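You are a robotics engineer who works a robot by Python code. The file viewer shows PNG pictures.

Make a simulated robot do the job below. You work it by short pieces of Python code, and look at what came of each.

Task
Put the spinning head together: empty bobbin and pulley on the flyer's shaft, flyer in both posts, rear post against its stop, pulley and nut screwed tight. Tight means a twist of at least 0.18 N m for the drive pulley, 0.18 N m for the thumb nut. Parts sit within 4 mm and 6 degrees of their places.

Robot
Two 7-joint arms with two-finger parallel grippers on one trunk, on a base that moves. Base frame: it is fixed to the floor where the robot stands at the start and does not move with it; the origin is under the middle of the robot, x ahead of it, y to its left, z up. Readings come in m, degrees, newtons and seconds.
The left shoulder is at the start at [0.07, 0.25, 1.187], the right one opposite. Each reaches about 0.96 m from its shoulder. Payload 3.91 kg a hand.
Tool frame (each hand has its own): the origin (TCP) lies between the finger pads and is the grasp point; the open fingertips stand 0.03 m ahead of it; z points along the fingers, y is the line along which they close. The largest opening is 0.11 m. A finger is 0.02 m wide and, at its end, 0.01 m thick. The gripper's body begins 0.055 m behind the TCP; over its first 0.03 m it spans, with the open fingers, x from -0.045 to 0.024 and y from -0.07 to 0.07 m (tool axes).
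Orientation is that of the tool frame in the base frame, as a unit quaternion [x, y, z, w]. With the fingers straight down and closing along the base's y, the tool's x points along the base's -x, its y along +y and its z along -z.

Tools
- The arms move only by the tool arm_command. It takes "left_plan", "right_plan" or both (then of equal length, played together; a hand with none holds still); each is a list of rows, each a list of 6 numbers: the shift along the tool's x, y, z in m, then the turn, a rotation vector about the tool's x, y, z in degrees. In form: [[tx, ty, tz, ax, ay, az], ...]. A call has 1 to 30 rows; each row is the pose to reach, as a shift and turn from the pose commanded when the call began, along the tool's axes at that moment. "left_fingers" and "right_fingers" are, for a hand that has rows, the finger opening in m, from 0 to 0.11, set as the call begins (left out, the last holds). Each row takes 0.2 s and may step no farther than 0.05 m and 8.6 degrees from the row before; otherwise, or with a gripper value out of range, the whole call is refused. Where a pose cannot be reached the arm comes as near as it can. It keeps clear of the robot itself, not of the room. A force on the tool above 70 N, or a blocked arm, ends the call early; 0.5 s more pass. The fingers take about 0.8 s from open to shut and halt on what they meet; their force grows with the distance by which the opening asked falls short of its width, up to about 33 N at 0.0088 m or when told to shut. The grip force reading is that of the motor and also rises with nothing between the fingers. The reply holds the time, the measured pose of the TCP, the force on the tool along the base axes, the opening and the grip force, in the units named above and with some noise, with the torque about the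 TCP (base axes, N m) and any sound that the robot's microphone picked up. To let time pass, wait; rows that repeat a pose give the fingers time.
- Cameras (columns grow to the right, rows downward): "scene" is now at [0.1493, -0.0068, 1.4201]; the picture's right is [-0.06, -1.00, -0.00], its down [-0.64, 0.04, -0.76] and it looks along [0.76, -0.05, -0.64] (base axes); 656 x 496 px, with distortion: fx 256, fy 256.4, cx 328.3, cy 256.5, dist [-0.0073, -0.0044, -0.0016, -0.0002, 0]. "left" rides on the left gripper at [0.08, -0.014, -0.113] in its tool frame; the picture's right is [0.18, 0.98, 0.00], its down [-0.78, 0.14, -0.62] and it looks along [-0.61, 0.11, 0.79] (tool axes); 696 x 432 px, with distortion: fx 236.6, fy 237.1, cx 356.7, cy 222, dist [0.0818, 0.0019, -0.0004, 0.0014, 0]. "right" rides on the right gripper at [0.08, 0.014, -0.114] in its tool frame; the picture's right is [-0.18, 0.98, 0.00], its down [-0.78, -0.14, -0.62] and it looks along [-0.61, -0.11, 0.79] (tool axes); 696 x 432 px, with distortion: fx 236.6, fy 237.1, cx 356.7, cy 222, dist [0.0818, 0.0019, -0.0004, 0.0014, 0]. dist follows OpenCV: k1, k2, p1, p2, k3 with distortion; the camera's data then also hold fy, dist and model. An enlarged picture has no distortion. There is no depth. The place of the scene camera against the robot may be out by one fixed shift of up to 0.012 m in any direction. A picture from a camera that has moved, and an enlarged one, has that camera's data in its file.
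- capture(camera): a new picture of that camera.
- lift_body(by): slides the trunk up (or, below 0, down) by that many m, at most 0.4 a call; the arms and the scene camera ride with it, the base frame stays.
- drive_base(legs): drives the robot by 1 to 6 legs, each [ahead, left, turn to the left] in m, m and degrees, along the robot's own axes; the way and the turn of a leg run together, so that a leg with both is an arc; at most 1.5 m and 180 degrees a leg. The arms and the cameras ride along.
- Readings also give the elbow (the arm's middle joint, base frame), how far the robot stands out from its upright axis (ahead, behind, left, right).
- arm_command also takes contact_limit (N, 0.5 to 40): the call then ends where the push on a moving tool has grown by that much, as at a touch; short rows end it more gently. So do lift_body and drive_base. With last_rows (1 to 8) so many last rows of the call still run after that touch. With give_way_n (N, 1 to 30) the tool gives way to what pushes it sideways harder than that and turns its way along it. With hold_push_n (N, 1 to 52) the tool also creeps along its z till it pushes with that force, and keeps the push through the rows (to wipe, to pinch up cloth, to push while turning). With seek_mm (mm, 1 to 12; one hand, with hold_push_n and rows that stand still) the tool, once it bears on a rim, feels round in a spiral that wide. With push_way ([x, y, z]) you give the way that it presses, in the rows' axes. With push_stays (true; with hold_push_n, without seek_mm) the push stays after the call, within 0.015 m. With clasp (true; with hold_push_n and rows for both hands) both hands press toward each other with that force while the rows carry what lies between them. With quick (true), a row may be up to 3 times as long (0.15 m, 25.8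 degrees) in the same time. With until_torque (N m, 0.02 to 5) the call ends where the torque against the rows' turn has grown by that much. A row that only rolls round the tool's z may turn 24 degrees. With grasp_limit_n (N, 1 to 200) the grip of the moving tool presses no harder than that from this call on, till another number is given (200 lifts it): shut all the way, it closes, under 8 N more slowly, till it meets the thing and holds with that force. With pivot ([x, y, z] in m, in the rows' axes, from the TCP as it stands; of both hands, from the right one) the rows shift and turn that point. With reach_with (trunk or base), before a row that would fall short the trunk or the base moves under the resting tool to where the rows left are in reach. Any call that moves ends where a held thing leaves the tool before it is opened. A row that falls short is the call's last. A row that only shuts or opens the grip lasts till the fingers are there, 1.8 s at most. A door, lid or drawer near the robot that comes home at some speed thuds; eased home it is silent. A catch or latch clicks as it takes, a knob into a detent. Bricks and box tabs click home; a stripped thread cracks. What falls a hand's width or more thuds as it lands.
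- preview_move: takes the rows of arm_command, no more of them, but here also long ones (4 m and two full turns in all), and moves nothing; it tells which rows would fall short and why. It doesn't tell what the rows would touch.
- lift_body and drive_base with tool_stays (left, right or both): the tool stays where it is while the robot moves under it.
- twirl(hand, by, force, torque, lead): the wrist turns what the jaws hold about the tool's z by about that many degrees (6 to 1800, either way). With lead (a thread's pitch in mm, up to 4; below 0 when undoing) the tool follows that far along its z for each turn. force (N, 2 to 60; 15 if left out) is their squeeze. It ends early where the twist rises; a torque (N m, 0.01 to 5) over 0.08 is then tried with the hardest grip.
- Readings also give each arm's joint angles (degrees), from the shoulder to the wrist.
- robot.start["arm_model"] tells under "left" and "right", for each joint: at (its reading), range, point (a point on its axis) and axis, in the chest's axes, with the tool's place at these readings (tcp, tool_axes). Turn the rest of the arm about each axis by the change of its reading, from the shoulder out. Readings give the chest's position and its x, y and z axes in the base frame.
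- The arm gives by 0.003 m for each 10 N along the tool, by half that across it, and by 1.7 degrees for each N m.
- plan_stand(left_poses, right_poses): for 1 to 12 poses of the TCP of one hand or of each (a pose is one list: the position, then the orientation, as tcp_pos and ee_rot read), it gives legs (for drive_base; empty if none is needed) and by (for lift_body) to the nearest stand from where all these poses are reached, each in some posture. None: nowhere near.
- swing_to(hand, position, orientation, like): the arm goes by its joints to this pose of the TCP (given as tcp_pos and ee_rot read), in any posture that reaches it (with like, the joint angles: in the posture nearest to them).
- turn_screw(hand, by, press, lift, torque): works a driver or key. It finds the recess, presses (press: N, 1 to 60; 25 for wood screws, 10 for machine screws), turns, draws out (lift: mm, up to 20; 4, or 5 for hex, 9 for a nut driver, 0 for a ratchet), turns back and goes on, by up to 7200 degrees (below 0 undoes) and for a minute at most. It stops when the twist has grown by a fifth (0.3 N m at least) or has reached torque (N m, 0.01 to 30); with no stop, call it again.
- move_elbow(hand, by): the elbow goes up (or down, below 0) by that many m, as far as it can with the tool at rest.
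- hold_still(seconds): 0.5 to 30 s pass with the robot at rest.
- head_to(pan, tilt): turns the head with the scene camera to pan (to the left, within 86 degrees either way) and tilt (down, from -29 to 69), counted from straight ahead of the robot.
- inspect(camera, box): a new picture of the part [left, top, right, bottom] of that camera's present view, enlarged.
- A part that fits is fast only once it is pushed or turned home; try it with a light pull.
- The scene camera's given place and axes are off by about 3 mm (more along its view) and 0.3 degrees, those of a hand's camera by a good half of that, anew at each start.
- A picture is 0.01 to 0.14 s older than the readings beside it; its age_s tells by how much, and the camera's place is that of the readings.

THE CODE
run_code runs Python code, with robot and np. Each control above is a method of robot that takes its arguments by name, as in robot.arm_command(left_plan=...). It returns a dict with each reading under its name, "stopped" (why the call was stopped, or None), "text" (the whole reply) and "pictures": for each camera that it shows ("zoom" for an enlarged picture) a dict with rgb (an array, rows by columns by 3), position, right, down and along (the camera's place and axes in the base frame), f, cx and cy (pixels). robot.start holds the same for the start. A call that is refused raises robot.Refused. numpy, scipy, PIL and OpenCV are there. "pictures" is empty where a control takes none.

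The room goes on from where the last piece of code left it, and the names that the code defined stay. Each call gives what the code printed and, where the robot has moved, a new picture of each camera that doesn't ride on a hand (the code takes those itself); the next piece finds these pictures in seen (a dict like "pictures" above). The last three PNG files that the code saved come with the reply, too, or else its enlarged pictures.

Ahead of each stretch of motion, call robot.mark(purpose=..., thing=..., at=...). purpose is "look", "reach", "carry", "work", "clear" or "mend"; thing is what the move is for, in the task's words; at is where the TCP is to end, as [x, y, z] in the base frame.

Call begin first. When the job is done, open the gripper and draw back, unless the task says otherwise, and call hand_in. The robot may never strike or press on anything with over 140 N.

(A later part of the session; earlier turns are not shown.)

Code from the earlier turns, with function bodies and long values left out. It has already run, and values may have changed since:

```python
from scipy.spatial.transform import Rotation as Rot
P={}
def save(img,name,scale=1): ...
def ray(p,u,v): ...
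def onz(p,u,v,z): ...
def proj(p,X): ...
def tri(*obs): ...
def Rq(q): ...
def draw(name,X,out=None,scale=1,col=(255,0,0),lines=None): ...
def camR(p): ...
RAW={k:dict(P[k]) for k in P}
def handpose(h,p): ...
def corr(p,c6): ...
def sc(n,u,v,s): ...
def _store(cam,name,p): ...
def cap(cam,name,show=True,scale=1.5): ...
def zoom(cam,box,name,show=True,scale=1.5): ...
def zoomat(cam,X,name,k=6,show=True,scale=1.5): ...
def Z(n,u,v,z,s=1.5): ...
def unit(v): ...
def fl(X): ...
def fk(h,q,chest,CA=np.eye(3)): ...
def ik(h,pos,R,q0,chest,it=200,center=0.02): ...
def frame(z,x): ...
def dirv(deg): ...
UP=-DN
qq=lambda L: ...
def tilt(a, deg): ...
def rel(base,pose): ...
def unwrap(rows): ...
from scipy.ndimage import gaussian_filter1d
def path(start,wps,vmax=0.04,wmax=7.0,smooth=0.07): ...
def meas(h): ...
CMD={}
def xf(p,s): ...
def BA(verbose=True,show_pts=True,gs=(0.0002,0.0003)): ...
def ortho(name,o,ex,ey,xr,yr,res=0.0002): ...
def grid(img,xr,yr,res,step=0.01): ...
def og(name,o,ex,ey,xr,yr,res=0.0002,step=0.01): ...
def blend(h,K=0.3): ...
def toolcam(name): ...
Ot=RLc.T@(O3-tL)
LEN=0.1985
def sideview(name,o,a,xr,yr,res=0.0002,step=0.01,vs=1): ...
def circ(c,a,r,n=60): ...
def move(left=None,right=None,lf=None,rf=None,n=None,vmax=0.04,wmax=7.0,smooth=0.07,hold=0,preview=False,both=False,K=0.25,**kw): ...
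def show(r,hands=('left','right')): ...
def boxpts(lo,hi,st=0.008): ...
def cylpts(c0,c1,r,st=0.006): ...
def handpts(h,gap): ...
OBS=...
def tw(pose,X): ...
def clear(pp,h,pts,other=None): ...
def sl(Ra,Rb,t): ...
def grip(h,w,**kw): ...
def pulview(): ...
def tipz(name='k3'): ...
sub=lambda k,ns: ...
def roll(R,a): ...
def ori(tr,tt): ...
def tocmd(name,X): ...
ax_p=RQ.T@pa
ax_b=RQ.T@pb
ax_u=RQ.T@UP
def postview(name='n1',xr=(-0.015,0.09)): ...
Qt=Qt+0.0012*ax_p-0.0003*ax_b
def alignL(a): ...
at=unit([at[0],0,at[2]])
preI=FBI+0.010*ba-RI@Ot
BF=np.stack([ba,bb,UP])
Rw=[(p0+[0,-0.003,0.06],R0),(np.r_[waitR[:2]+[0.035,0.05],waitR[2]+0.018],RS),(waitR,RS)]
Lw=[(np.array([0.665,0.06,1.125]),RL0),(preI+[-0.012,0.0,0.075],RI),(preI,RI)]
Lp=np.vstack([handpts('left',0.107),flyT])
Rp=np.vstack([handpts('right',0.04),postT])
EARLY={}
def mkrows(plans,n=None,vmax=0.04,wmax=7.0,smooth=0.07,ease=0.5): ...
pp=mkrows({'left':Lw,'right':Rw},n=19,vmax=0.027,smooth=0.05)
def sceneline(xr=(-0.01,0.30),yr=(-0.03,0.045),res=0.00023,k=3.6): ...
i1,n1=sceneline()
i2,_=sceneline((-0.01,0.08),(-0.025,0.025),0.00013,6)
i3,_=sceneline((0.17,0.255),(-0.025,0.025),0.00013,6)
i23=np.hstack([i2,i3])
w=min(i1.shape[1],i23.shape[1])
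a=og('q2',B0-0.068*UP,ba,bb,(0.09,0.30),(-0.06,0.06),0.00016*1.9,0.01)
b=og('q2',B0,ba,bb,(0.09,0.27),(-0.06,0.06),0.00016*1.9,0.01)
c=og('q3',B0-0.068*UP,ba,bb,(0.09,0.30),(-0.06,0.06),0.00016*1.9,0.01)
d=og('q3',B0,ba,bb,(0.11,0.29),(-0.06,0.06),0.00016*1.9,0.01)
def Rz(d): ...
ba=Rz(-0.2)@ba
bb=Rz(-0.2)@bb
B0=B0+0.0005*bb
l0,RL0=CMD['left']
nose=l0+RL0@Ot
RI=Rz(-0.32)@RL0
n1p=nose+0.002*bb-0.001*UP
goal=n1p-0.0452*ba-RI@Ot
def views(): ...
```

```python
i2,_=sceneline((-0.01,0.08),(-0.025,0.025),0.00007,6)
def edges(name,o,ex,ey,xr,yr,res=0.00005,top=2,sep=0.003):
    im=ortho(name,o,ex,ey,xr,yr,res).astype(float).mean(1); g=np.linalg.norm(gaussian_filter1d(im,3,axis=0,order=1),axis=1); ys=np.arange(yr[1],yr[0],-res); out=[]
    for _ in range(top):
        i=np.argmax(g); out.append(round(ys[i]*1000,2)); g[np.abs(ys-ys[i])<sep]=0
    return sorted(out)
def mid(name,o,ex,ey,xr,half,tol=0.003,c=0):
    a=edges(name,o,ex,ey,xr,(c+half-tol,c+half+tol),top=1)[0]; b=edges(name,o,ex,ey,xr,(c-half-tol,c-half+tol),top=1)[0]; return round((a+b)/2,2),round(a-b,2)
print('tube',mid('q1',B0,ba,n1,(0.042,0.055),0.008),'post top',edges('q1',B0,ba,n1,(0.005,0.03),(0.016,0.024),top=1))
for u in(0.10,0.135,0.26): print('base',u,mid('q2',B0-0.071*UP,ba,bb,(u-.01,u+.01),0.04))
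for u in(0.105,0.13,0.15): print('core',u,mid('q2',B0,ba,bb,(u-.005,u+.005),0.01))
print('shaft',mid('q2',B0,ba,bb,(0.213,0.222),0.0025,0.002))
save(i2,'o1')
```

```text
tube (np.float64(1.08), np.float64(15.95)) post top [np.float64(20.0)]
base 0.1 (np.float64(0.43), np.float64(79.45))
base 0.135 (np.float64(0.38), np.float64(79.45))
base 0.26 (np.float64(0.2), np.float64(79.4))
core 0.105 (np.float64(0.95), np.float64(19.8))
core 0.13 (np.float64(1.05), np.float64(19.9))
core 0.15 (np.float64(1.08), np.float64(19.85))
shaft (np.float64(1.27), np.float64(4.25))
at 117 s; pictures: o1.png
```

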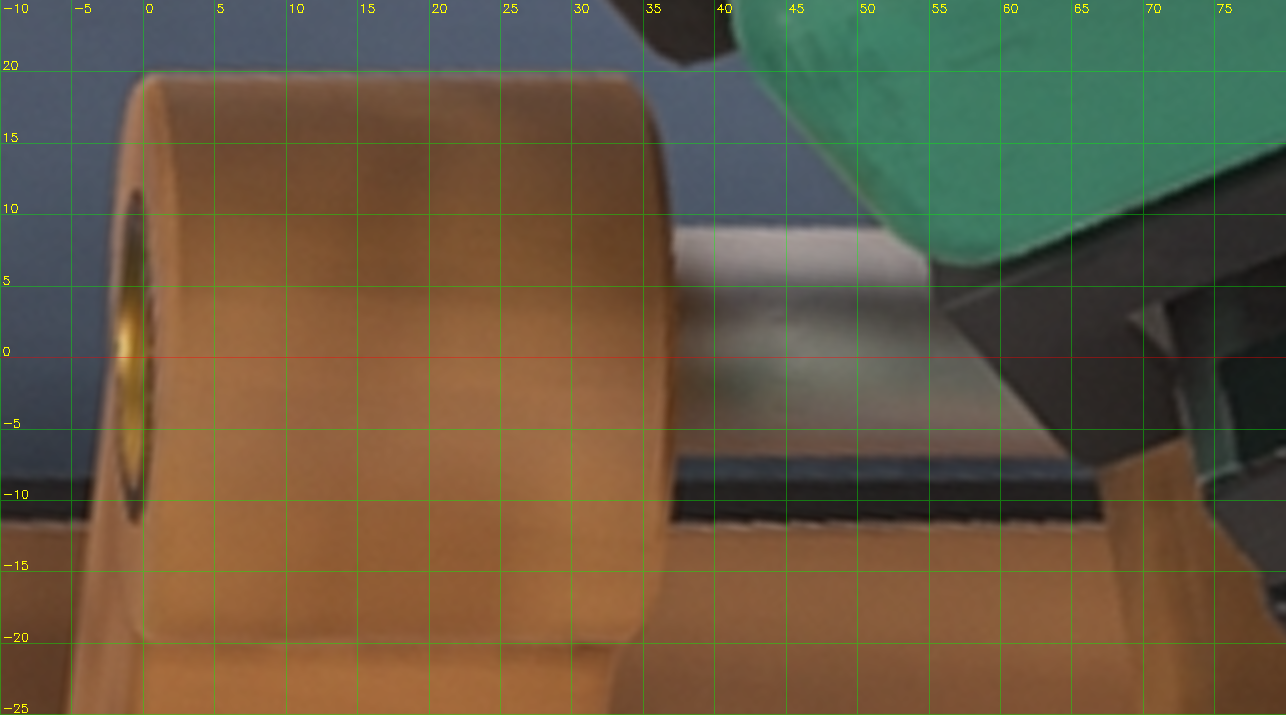

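```python
l0,RL0=CMD['left']; nose=l0+RL0@Ot
RI=Rz(-0.2)@RL0; n1p=nose-0.00025*bb-0.0014*UP
goal=n1p-0.0285*ba-RI@Ot
r=move(left=[(n1p+0.0003*ba-RI@Ot,RI),(goal,RI)],n=10,smooth=0.005,contact_limit=6,hold=2,K=0.1)
views()
print('tube',mid('q1',B0,ba,n1,(0.12,0.13),0.01),'post top',edges('q1',B0,ba,n1,(0.003,0.01),(0.016,0.024),top=1))
```

```text
t 119.1 stopped: None
  left pos [ 0.7311 -0.0861  1.0016] rd [0.7302, -0.0865, 1.0017] F [-1.4, -1.3, 0.2] T [0.05, 0.05, 0.08] gap 0.1071 32.6 q [ 86.  18. -96.  98. -91.  48.  -6.] el [0.6378, 0.3857, 1.198]
     err mm [0.76 0.25 0.56] deg [-0.03  0.03  0.05]
  extra {'left_mean force': [-1.17, -0.92, 0.41], 'right_mean force': [0.01, -0.09, -0.59], "left joints allow a turn about the tool's z of": [160.0, -180.0]}
tube (np.float64(-0.92), np.float64(20.05)) post top [np.float64(20.1)]
at 119 s; pictures: scene, o1.png
```

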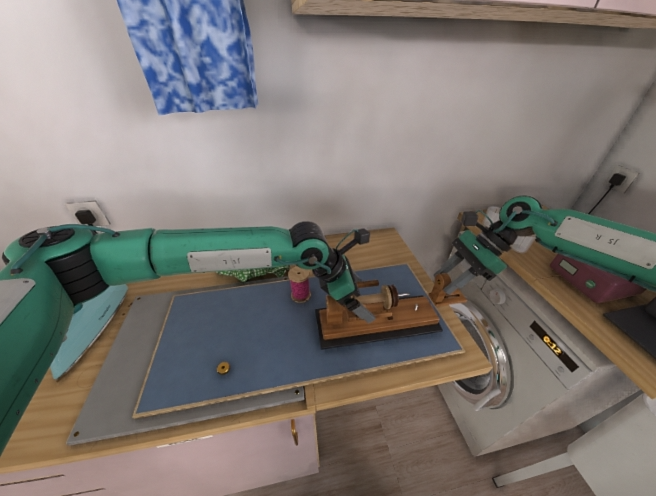

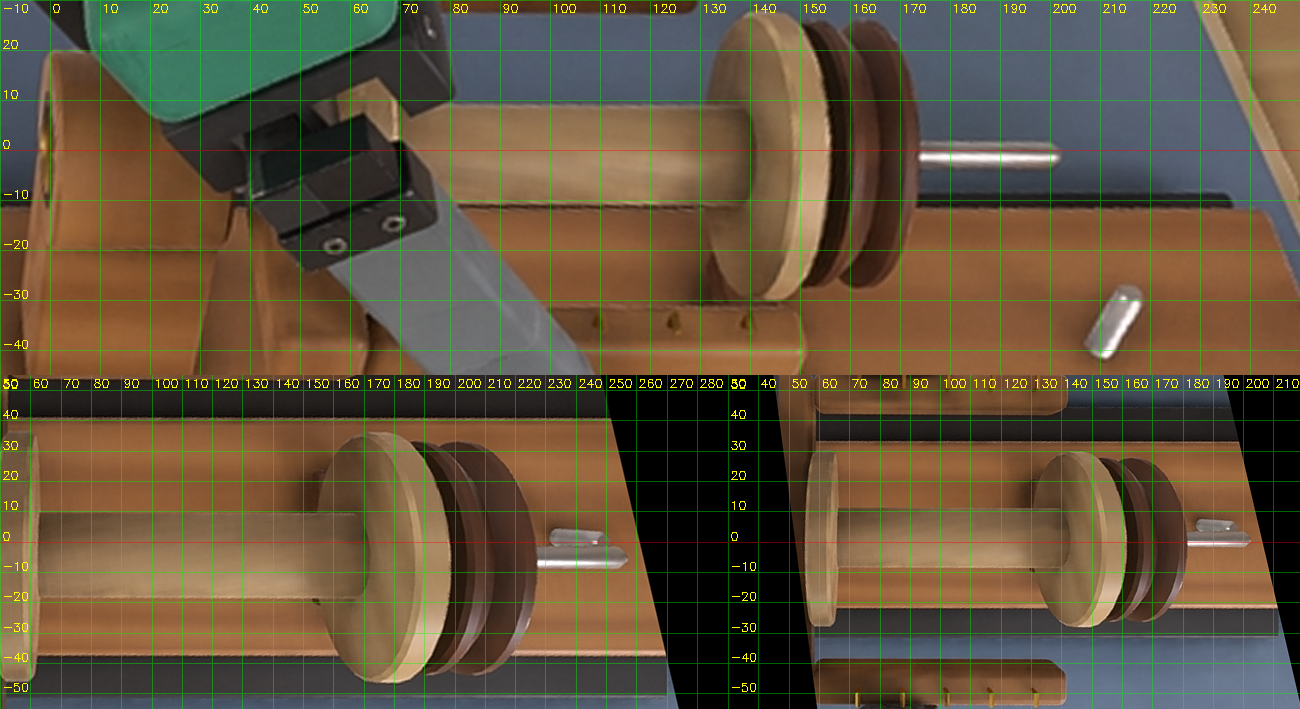

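```python
zoom('right',[200,0,520,200],'q3',show=False)
t,R=handpose('right',RAW['q3']); Qw=t+R@Qt; print('post in picture frame',BF@(Qw-B0), 'axis',R@ax_p,R@ax_u, ba)
bl=[mid('q3',B0-0.071*UP,ba,bb,(u-.01,u+.01),0.04) for u in (0.16,0.24)]; print(bl)
cy=np.mean([b[0] for b in bl])/1000
d=(B0+0.206*ba+cy*bb-Qw); d[2]=0
p0,R0=CMD['right']; l0,RL0=CMD['left']
RS=tilt(-ba,35); print(d,np.degrees(Rot.from_matrix(RS@R0.T).as_rotvec()))
robot.mark(purpose='carry',thing='rear post over the stud',at=[float(v) for v in p0+d-0.028*UP])
r=move(left=[(l0-0.0016*ba+0.0011*UP-0.0003*bb,RL0)],right=[(p0+d,RS)],n=7,hold=2,K=0.15)
def rview():
    zoom('right',[250,110,470,247],'n3',show=False); P['n3t']=toolcam('n3')
    t,R=handpose('right',RAW['n3']); h=(t+R@Qt)[2]-B0[2]; print('h',h)
    xr=(-0.05,0.06); yr=(-0.03,0.03)
    a=og('n3t',Qt-0.06*ax_u,ax_p,ax_b,xr,yr,0.00016,0.005); b=og('n3t',Qt-h*ax_u,ax_p,ax_b,xr,yr,0.00016,0.005)
    i1,_=sceneline((0.12,0.31),(-0.065,0.04),0.00016,6)
    ab=np.hstack([a,b]); i1=np.pad(i1,((0,0),(0,ab.shape[1]-i1.shape[1]),(0,0))); save(np.vstack([ab,i1]),'o1')
rview()
```

```text
post in picture frame [ 0.2728 -0.0001  0.0263] axis [ 0.0953 -0.9954 -0.009 ] [-0.0003 -0.009   1.    ] [ 0.0902 -0.9959  0.    ]
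[(np.float64(1.18), np.float64(79.85)), (np.float64(1.12), np.float64(79.85))]
[-0.0057  0.0666  0.    ] [-0.1953  0.0329 -0.2362]
t 121.0 stopped: None
  left pos [ 0.7315 -0.0847  1.0011] rd [0.729, -0.0855, 1.0012] F [-3.8, 0.0, -0.2] T [0.09, 0.1, 0.21] gap 0.1071 32.8 q [ 86.  19. -96.  98. -91.  49.  -6.] el [0.6335, 0.3859, 1.1991]
     err mm [ 1.6   0.07 -1.15] deg [-0.01  0.21  0.17]
  right pos [ 0.7448 -0.2436  1.0221] rd [0.7444, -0.2437, 1.0212] F [0.4, -0.2, -0.2] T [-0.04, -0.02, 0.01] gap 0.0391 32.8 q [ 87.  62. -93. 102. -61.  66. -65.] el [0.4522, -0.5674, 1.2145]
     err mm [-0.36 -0.55 -0.15] deg [ 0.39 -0.03  0.32]
  extra {'left_mean force': [-3.21, -0.29, 0.11], 'right_mean force': [0.09, 0.04, -0.36], "left joints allow a turn about the tool's z of": [160.0, -180.0], "right joints allow a turn about the tool's z of": [250.0, -110.0]}
h 0.026987878486305905
at 121 s; pictures: scene, o1.png
```

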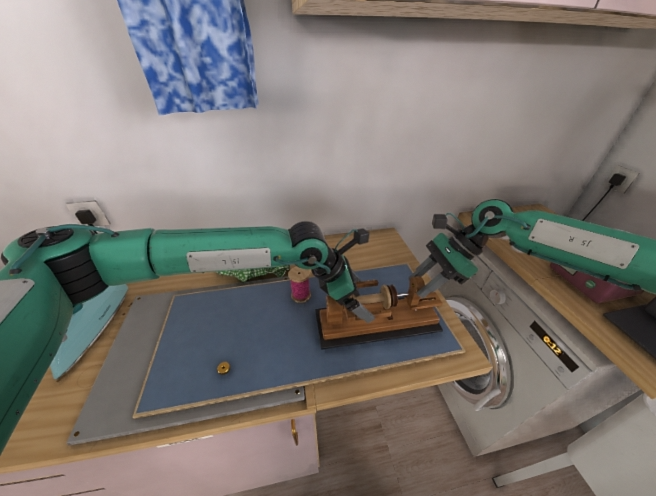

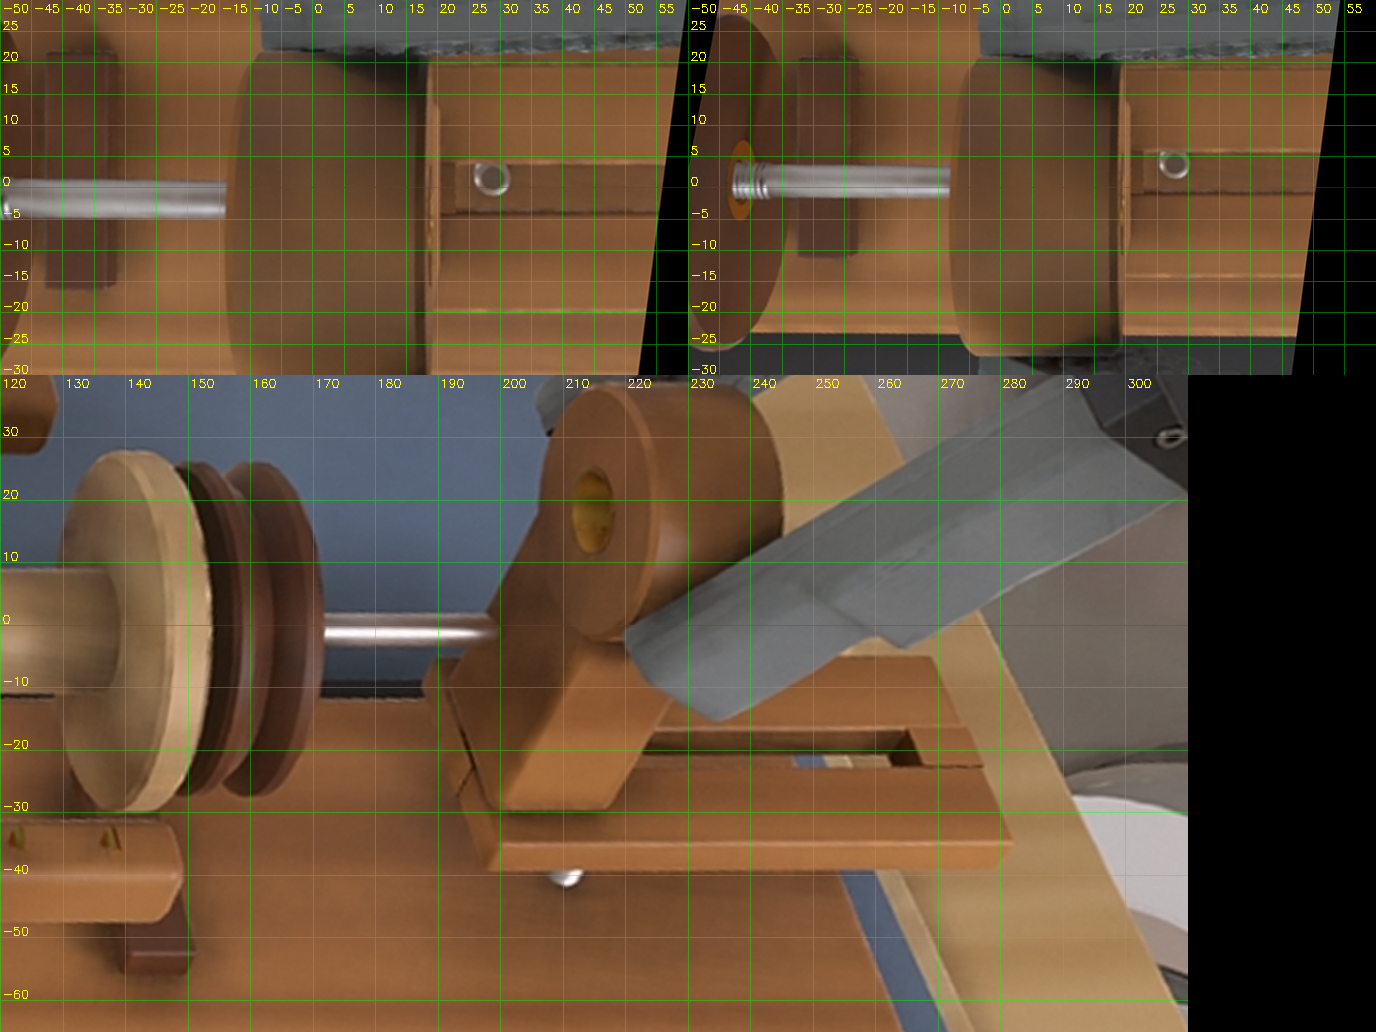

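```python
def steps(ds,hold=0,both=True,**kw):
    # ds: dict hand -> list of world offsets from the commanded pose
    global mkrows
    keep=mkrows
    mkrows=lambda *a,**k:{h:[(CMD[h][0]+np.array(d),CMD[h][1]) for d in v] for h,v in ds.items()}
    try: return move(**{h:[0] for h in ds},hold=hold,both=both,K=kw.pop('K',0),**kw)
    finally: mkrows=keep
zs=[2,6,11,16,20,23,24.5,25.5,26.5,27.5,28.5,29.5,30.5]
z0=CMD['right'][0][2]; lc=CMD['left']
dl=-0.0007*bb+0.0005*UP
r=steps({'right':[0.0004*bb-z/1000*UP for z in zs],'left':[dl*min(1,(i+1)/3) for i in range(len(zs))]},contact_limit=4.5)
CMD['left']=(lc[0]+dl,lc[1])
print(z0-CMD['right'][0][2])
rview()
```

```text
t 123.9 stopped: None
  left pos [ 0.7302 -0.0837  1.0015] rd [0.7309, -0.0827, 1.0014] F [-5.2, -1.3, -2.0] T [0.06, 0.08, 0.21] gap 0.1071 32.9 q [ 86.  19. -95.  98. -91.  48.  -6.] el [0.6382, 0.3869, 1.1969]
     err mm [ 0.94  1.25 -1.07] deg [-0.1   0.21  0.22]
  right pos [ 0.7455 -0.2455  0.9924] rd [0.7453, -0.2455, 0.9933] F [0.8, -1.4, 2.8] T [-0.01, 0.0, -0.02] gap 0.0391 32.6 q [ 86.  62. -96. 101. -61.  63. -67.] el [0.4535, -0.5638, 1.2087]
     err mm [ 0.   -2.36  0.72] deg [ 0.35 -0.13  0.22]
  extra {"left joints allow a turn about the tool's z of": [160.0, -180.0], "right joints allow a turn about the tool's z of": [260.0, -110.0]}
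0.03049999999999997
h -0.002739548600332875
at 124 s; pictures: scene, o1.png
```

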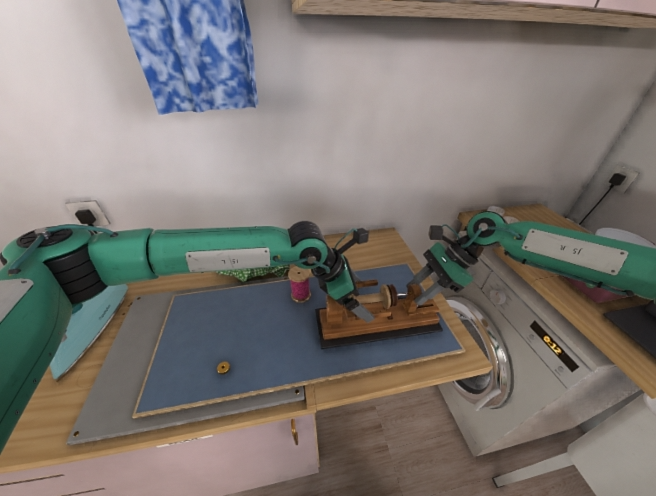

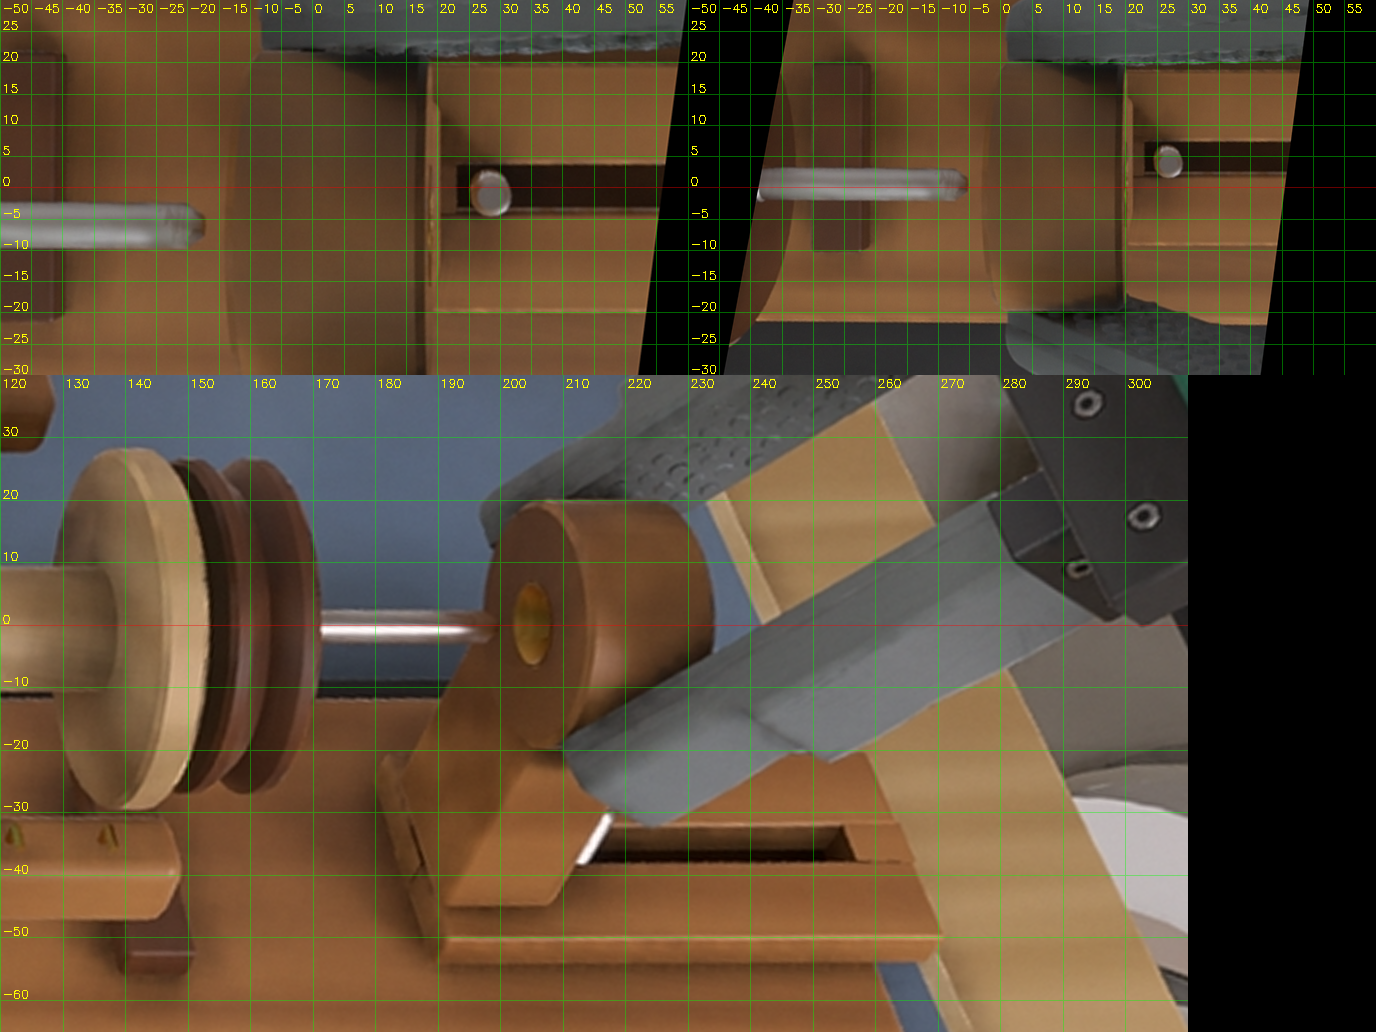

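```python
def lat():
    zoom('left',[170,0,560,242],'q2',show=False)
    print('base',[mid('q2',B0-0.071*UP,ba,bb,(u-.01,u+.01),0.04) for u in (0.08,0.135,0.22)])
    print('core',[mid('q2',B0,ba,bb,(u-.005,u+.005),0.01) for u in (0.075,0.1,0.12)])
lat()
i1,_=sceneline((-0.03,0.15),(-0.05,0.06),0.00014,6); save(i1,'o1')
print('core n',mid('q1',B0,ba,n1,(0.085,0.095),0.01),mid('q1',B0,ba,n1,(0.115,0.125),0.01),'post top',edges('q1',B0,ba,n1,(0.001,0.005),(0.016,0.024),top=1))
save(P['q2']['rgb'],'o2',1.5)
```

```text
base [(np.float64(0.48), np.float64(79.45)), (np.float64(0.45), np.float64(79.4)), (np.float64(0.35), np.float64(79.3))]
core [(np.float64(0.7), np.float64(19.7)), (np.float64(0.83), np.float64(19.85)), (np.float64(0.8), np.float64(19.8))]
core n (np.float64(-0.45), np.float64(20.0)) (np.float64(-0.5), np.float64(20.1)) post top [np.float64(20.15)]
at 124 s; pictures: o1.png, o2.png
```

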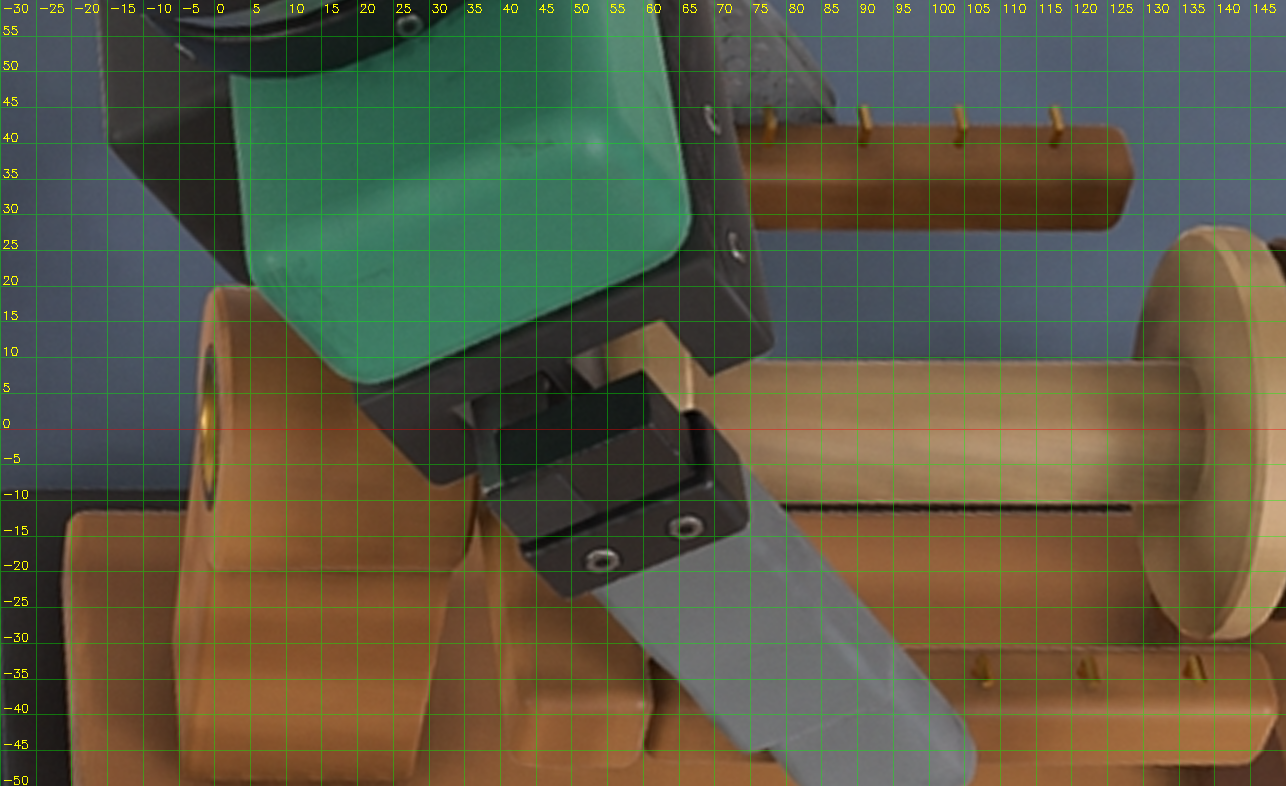

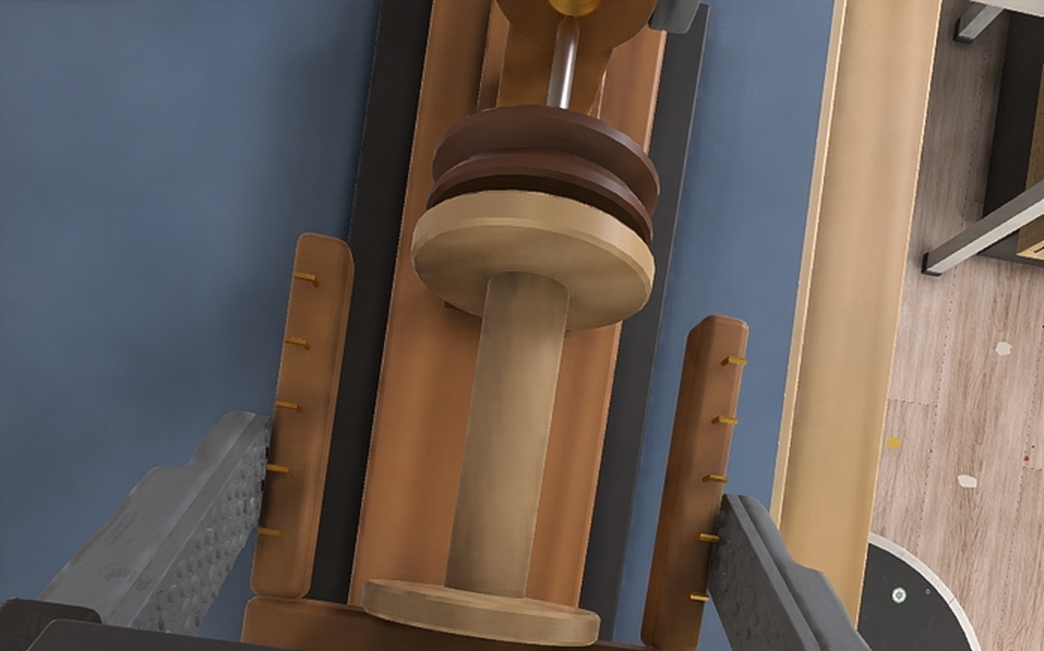

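```python
us=[0.5,2.5,5.5,8.5,11.5,15,19,23,27,31,35,37.5,39,40,40.8,41.5,42.2]
p0=CMD['right'][0]; lc=CMD['left']
dl=-0.0009*bb+0.0003*UP+0.0003*ba
robot.mark(purpose='work',thing='rear post against its stop',at=[float(v) for v in p0-0.041*ba])
r=steps({'right':[0.0003*UP-u/1000*ba for u in us],'left':[dl*min(1,(i+1)/2) for i in range(len(us))]},contact_limit=6,hold=2)
CMD['left']=(lc[0]+dl,lc[1])
print((p0-CMD['right'][0])@ba)
rview()
```

```text
t 125.7 stopped: stopped in row 6 (right hand): the force on the tool changed by as much as was asked; the commanded pose now lies on the row's line, as far along as the tool got
  left pos [ 0.7307 -0.0848  1.0023] rd [0.7295, -0.0843, 1.0012] F [0.1, -0.2, -2.2] T [0.02, 0.01, 0.0] gap 0.1071 33.2 q [ 86.  19. -95.  98. -91.  48.  -6.] el [0.6376, 0.3831, 1.1995]
     err mm [ 1.48  0.06 -0.33] deg [-0.17 -0.02 -0.11]
  right pos [ 0.7461 -0.2366  0.9935] rd [0.7457, -0.2362, 0.9936] F [-1.1, 0.7, 3.4] T [0.01, 0.03, 0.01] gap 0.0391 32.9 q [ 86.  61. -96. 101. -62.  63. -66.] el [0.4559, -0.5654, 1.2102]
     err mm [ 1.23 -0.12  1.54] deg [ 0.45 -0.01  0.09]
  extra {"left joints allow a turn about the tool's z of": [160.0, -180.0], "right joints allow a turn about the tool's z of": [260.0, -110.0]}
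0.006651824248029685
h -0.0015668186649426818
at 126 s; pictures: scene, o1.png
```

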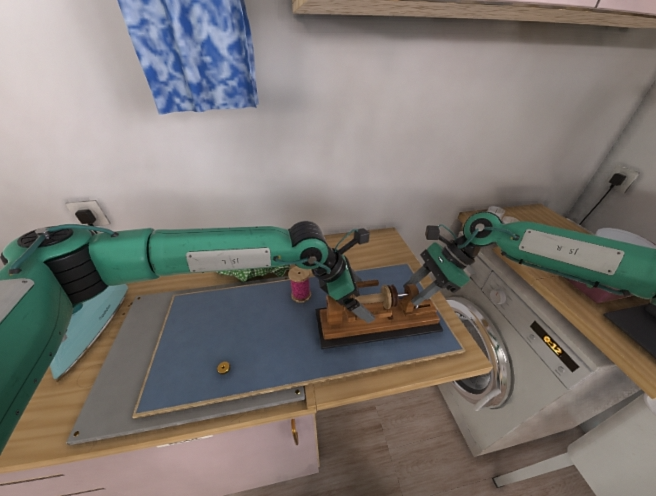

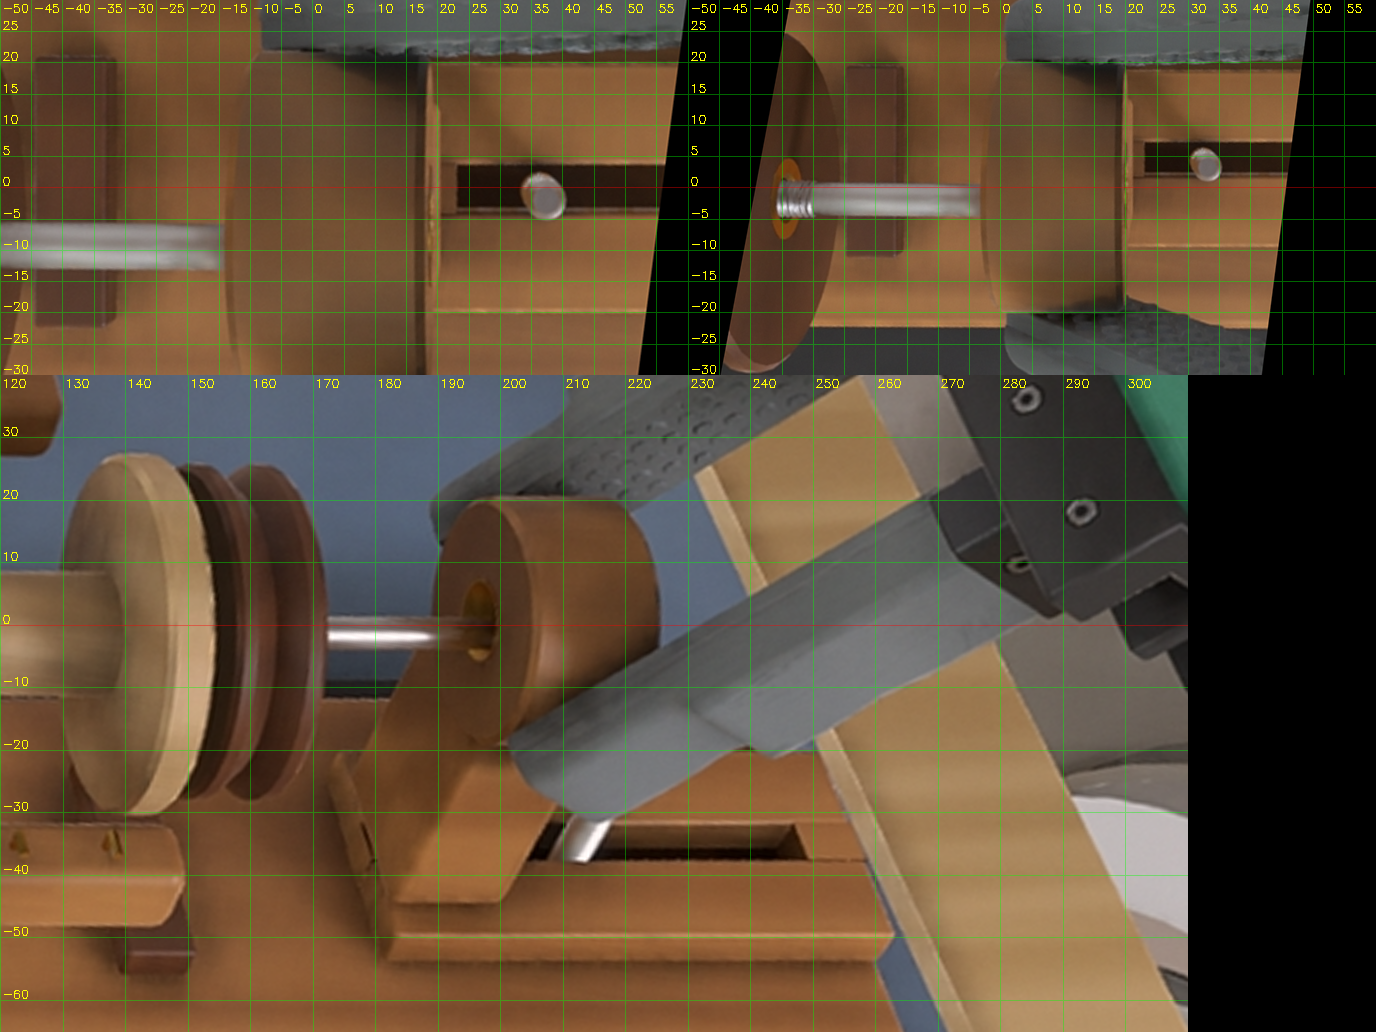

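```python
l0,RL0=CMD['left']; piv=l0+RL0@(Ot+0.018*at)
dR=Rot.from_rotvec(np.radians(0.33)*UP-np.radians(0.17)*bb).as_matrix()
l1=piv+dR@(l0-piv)+0.00025*bb
print('tip shift',BF@((l1+dR@RL0@(Ot+LEN*at))-(l0+RL0@(Ot+LEN*at))))
p0,R0=CMD['right']
r=move(left=[(l1,dR@RL0)],right=[(p0-0.0007*bb+0.0004*UP,R0)],n=1,hold=2,K=0)
rview()
```

```text
tip shift [0.     0.0013 0.0005]
t 126.9 stopped: None
  left pos [ 0.7304 -0.0836  1.0029] rd [0.7309, -0.0838, 1.0026] F [-1.0, -1.1, -3.7] T [-0.08, 0.04, 0.06] gap 0.1071 32.6 q [ 86.  19. -95.  99. -91.  48.  -6.] el [0.6372, 0.3854, 1.196]
     err mm [ 1.44  1.53 -0.15] deg [-0.24  0.07 -0.37]
  right pos [ 0.7455 -0.2359  0.9918] rd [0.7455, -0.2363, 0.9936] F [2.1, 1.1, 2.6] T [0.02, -0.08, 0.01] gap 0.0391 33.0 q [ 86.  62. -96. 101. -62.  63. -66.] el [0.4559, -0.5654, 1.2102]
     err mm [ 1.24  0.7  -0.6 ] deg [ 0.46 -0.18 -0.01]
  extra {'left_mean force': [-0.32, -0.24, -2.51], 'right_mean force': [1.09, 0.57, 2.96], "left joints allow a turn about the tool's z of": [160.0, -180.0], "right joints allow a turn about the tool's z of": [260.0, -110.0]}
h -0.00330756407949373
at 127 s; pictures: scene, o1.png
```

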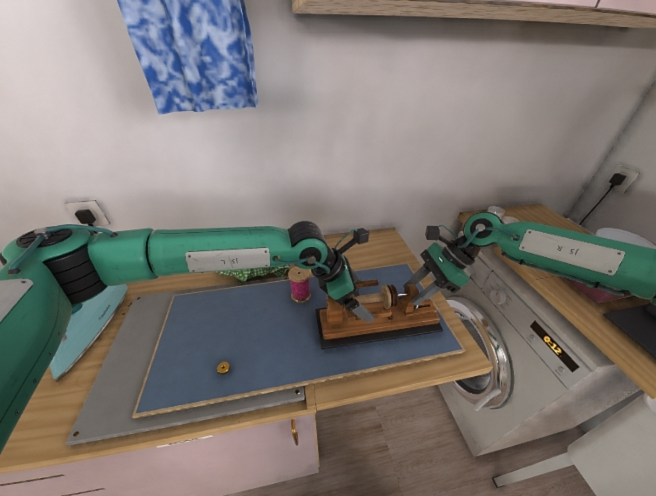

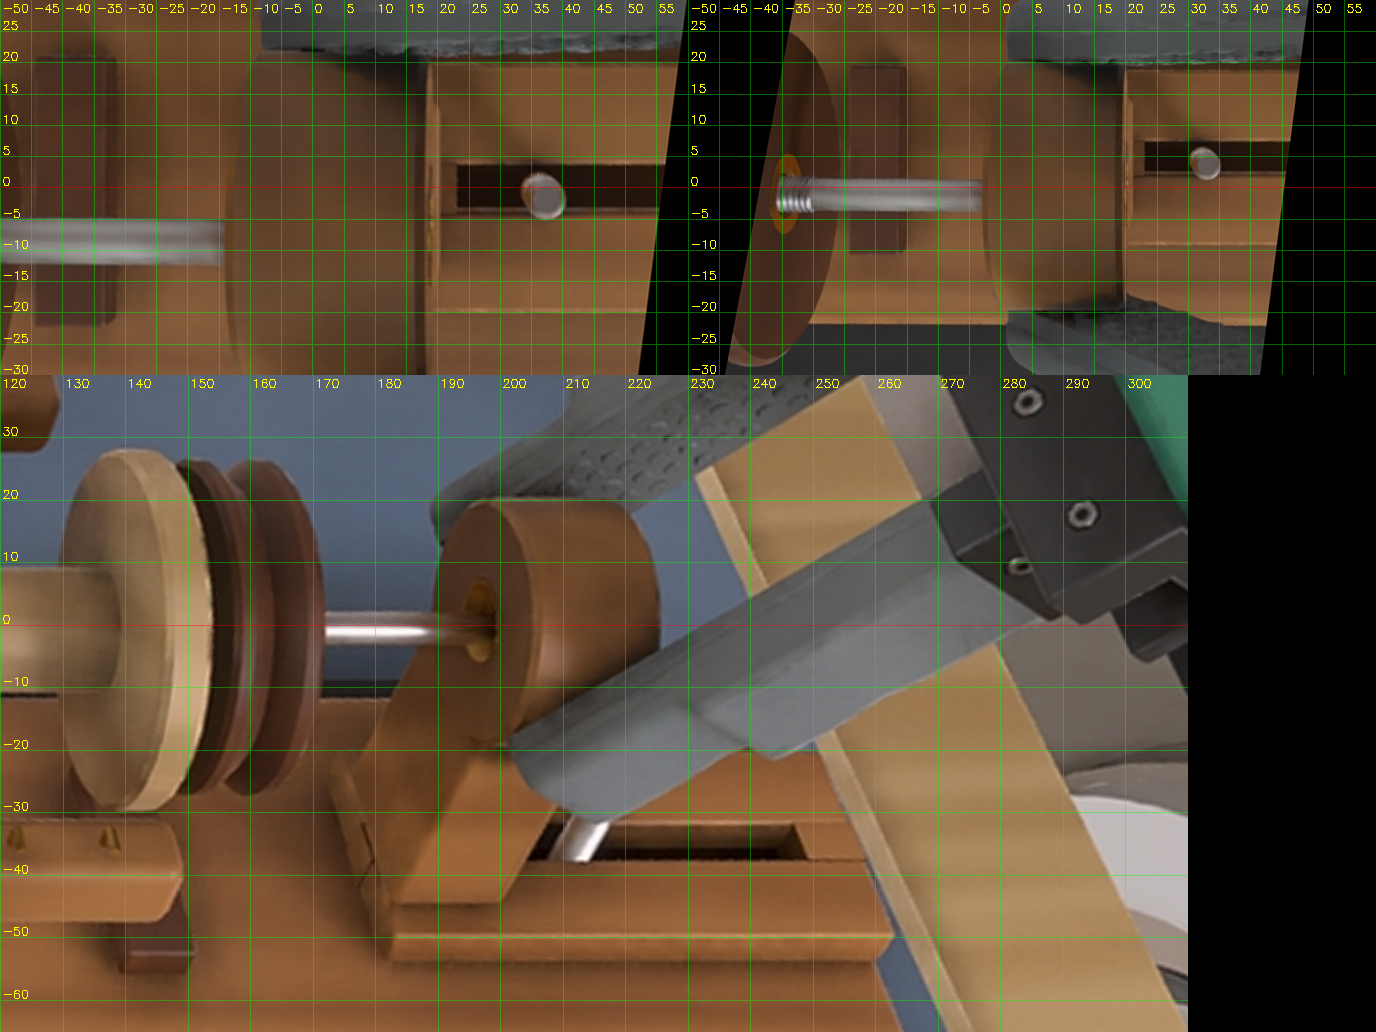

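```python
l0,RL0=CMD['left']; piv=l0+RL0@(Ot+0.018*at)
dR=Rz(0.25); l1=piv+dR@(l0-piv)-0.0002*UP
p0,R0=CMD['right']
us=[0,0,1,3,5,8,12,16,20,24,27.5,30,31.3,32.2,33,33.6]
keep=mkrows
mkrows=lambda *a,**k:{'left':[(l1,dR@RL0)]*len(us),'right':[(p0+0.0006*UP-0.0002*bb-u/1000*ba,R0) for u in us]}
try: r=move(left=[0],right=[0],contact_limit=7,hold=2,K=0)
finally: mkrows=keep
CMD['left']=(l1,dR@RL0)
print((p0-CMD['right'][0])@ba)
rview()
```

```text
t 130.7 stopped: None
  left pos [ 0.7309 -0.084   1.0022] rd [0.7308, -0.0827, 1.0022] F [0.8, 0.7, -4.1] T [-0.03, 0.0, 0.01] gap 0.1071 32.6 q [ 86.  19. -95.  99. -91.  48.  -6.] el [0.6373, 0.3879, 1.1979]
     err mm [ 1.72  1.16 -0.65] deg [-0.29  0.07 -0.14]
  right pos [ 0.7416 -0.2023  0.9928] rd [0.741, -0.2044, 0.9943] F [-0.2, -1.7, 3.6] T [0.0, 0.03, -0.03] gap 0.0391 33.4 q [ 86.  59. -96. 103. -64.  61. -61.] el [0.4706, -0.5564, 1.2071]
     err mm [ 0.63  0.85 -0.16] deg [ 0.39 -0.    0.1 ]
  extra {'left_mean force': [-0.16, 0.23, -3.75], 'right_mean force': [-0.42, -0.86, 3.49], "left joints allow a turn about the tool's z of": [160.0, -180.0], "right joints allow a turn about the tool's z of": [250.0, -110.0]}
0.033599999999999984
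h -0.002288240190536972
at 131 s; pictures: scene, o1.png
```

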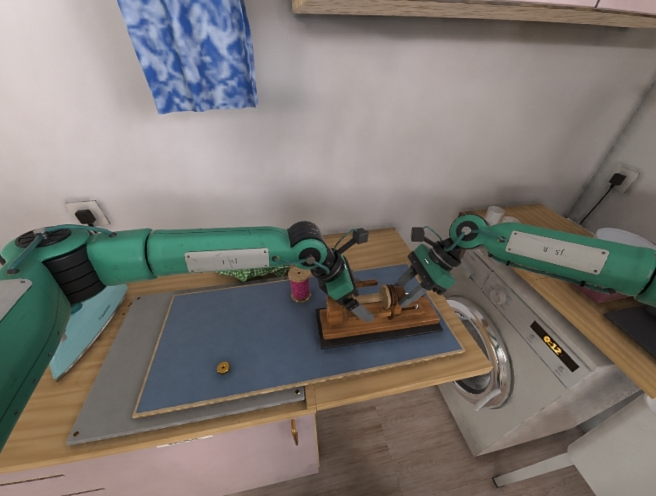

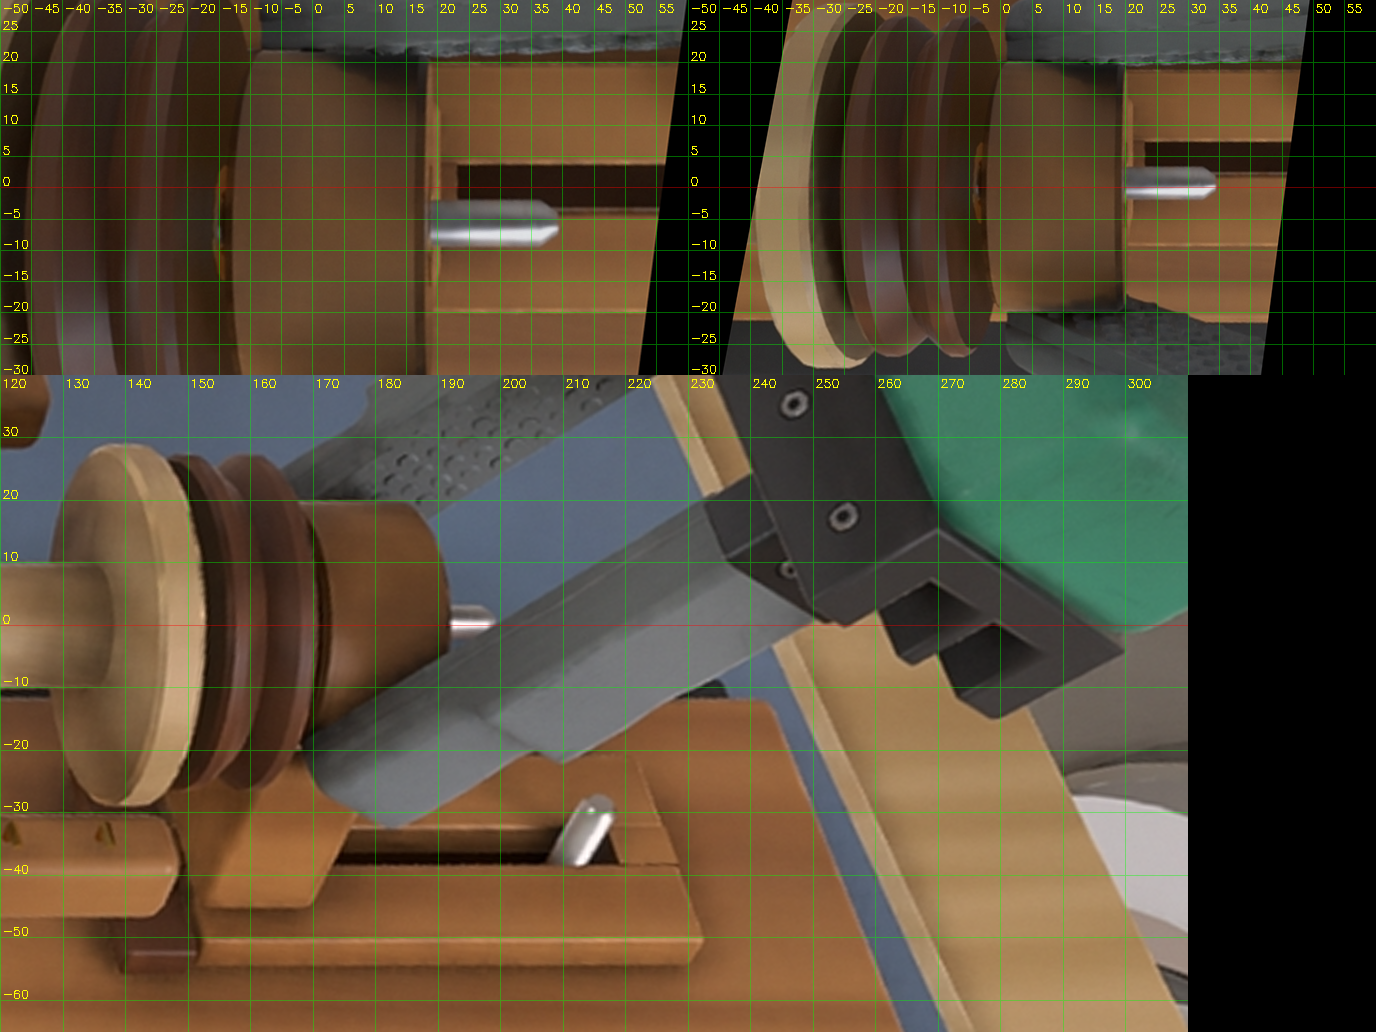

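```python
def stopview():
    zoomat('scene',B0+0.19*ba-0.05*UP,'q5',k=6,show=False)
    return og('q5',B0-0.02*bb,ba,UP,(0.14,0.26),(-0.08,-0.035),0.0001,0.005)
s0=stopview()
p0=CMD['right'][0]
r=steps({'right':[-u/1000*ba for u in (0.4,0.8,1.2)]},hold=3,contact_limit=4)
s1=stopview(); save(np.vstack([s0,s1]),'o2')
rview()
```

```text
t 132.1 stopped: None
  left pos [ 0.731  -0.084   1.0022] rd [0.7308, -0.0827, 1.0022] F [0.1, 0.6, -3.1] T [-0.07, -0.01, -0.02] gap 0.1071 33.5 q [ 86.  19. -95.  99. -91.  48.  -6.] el [0.6373, 0.3879, 1.1979]
     err mm [ 1.8   1.17 -0.64] deg [-0.29  0.08 -0.14]
  right pos [ 0.741  -0.2034  0.9929] rd [0.7395, -0.2041, 0.9926] F [0.0, -2.5, 0.8] T [-0.13, 0.03, 0.0] gap 0.0391 33.5 q [ 86.  59. -96. 104. -64.  61. -60.] el [0.474, -0.5561, 1.2054]
     err mm [ 0.14 -1.44 -0.03] deg [0.01 0.08 0.03]
  extra {'left_mean force': [-0.25, 0.16, -3.69], 'right_mean force': [-0.65, -2.34, 0.94], "right joints allow a turn about the tool's z of": [250.0, -110.0]}
h -0.002325390590170673
at 132 s; pictures: scene, o2.png, o1.png
```

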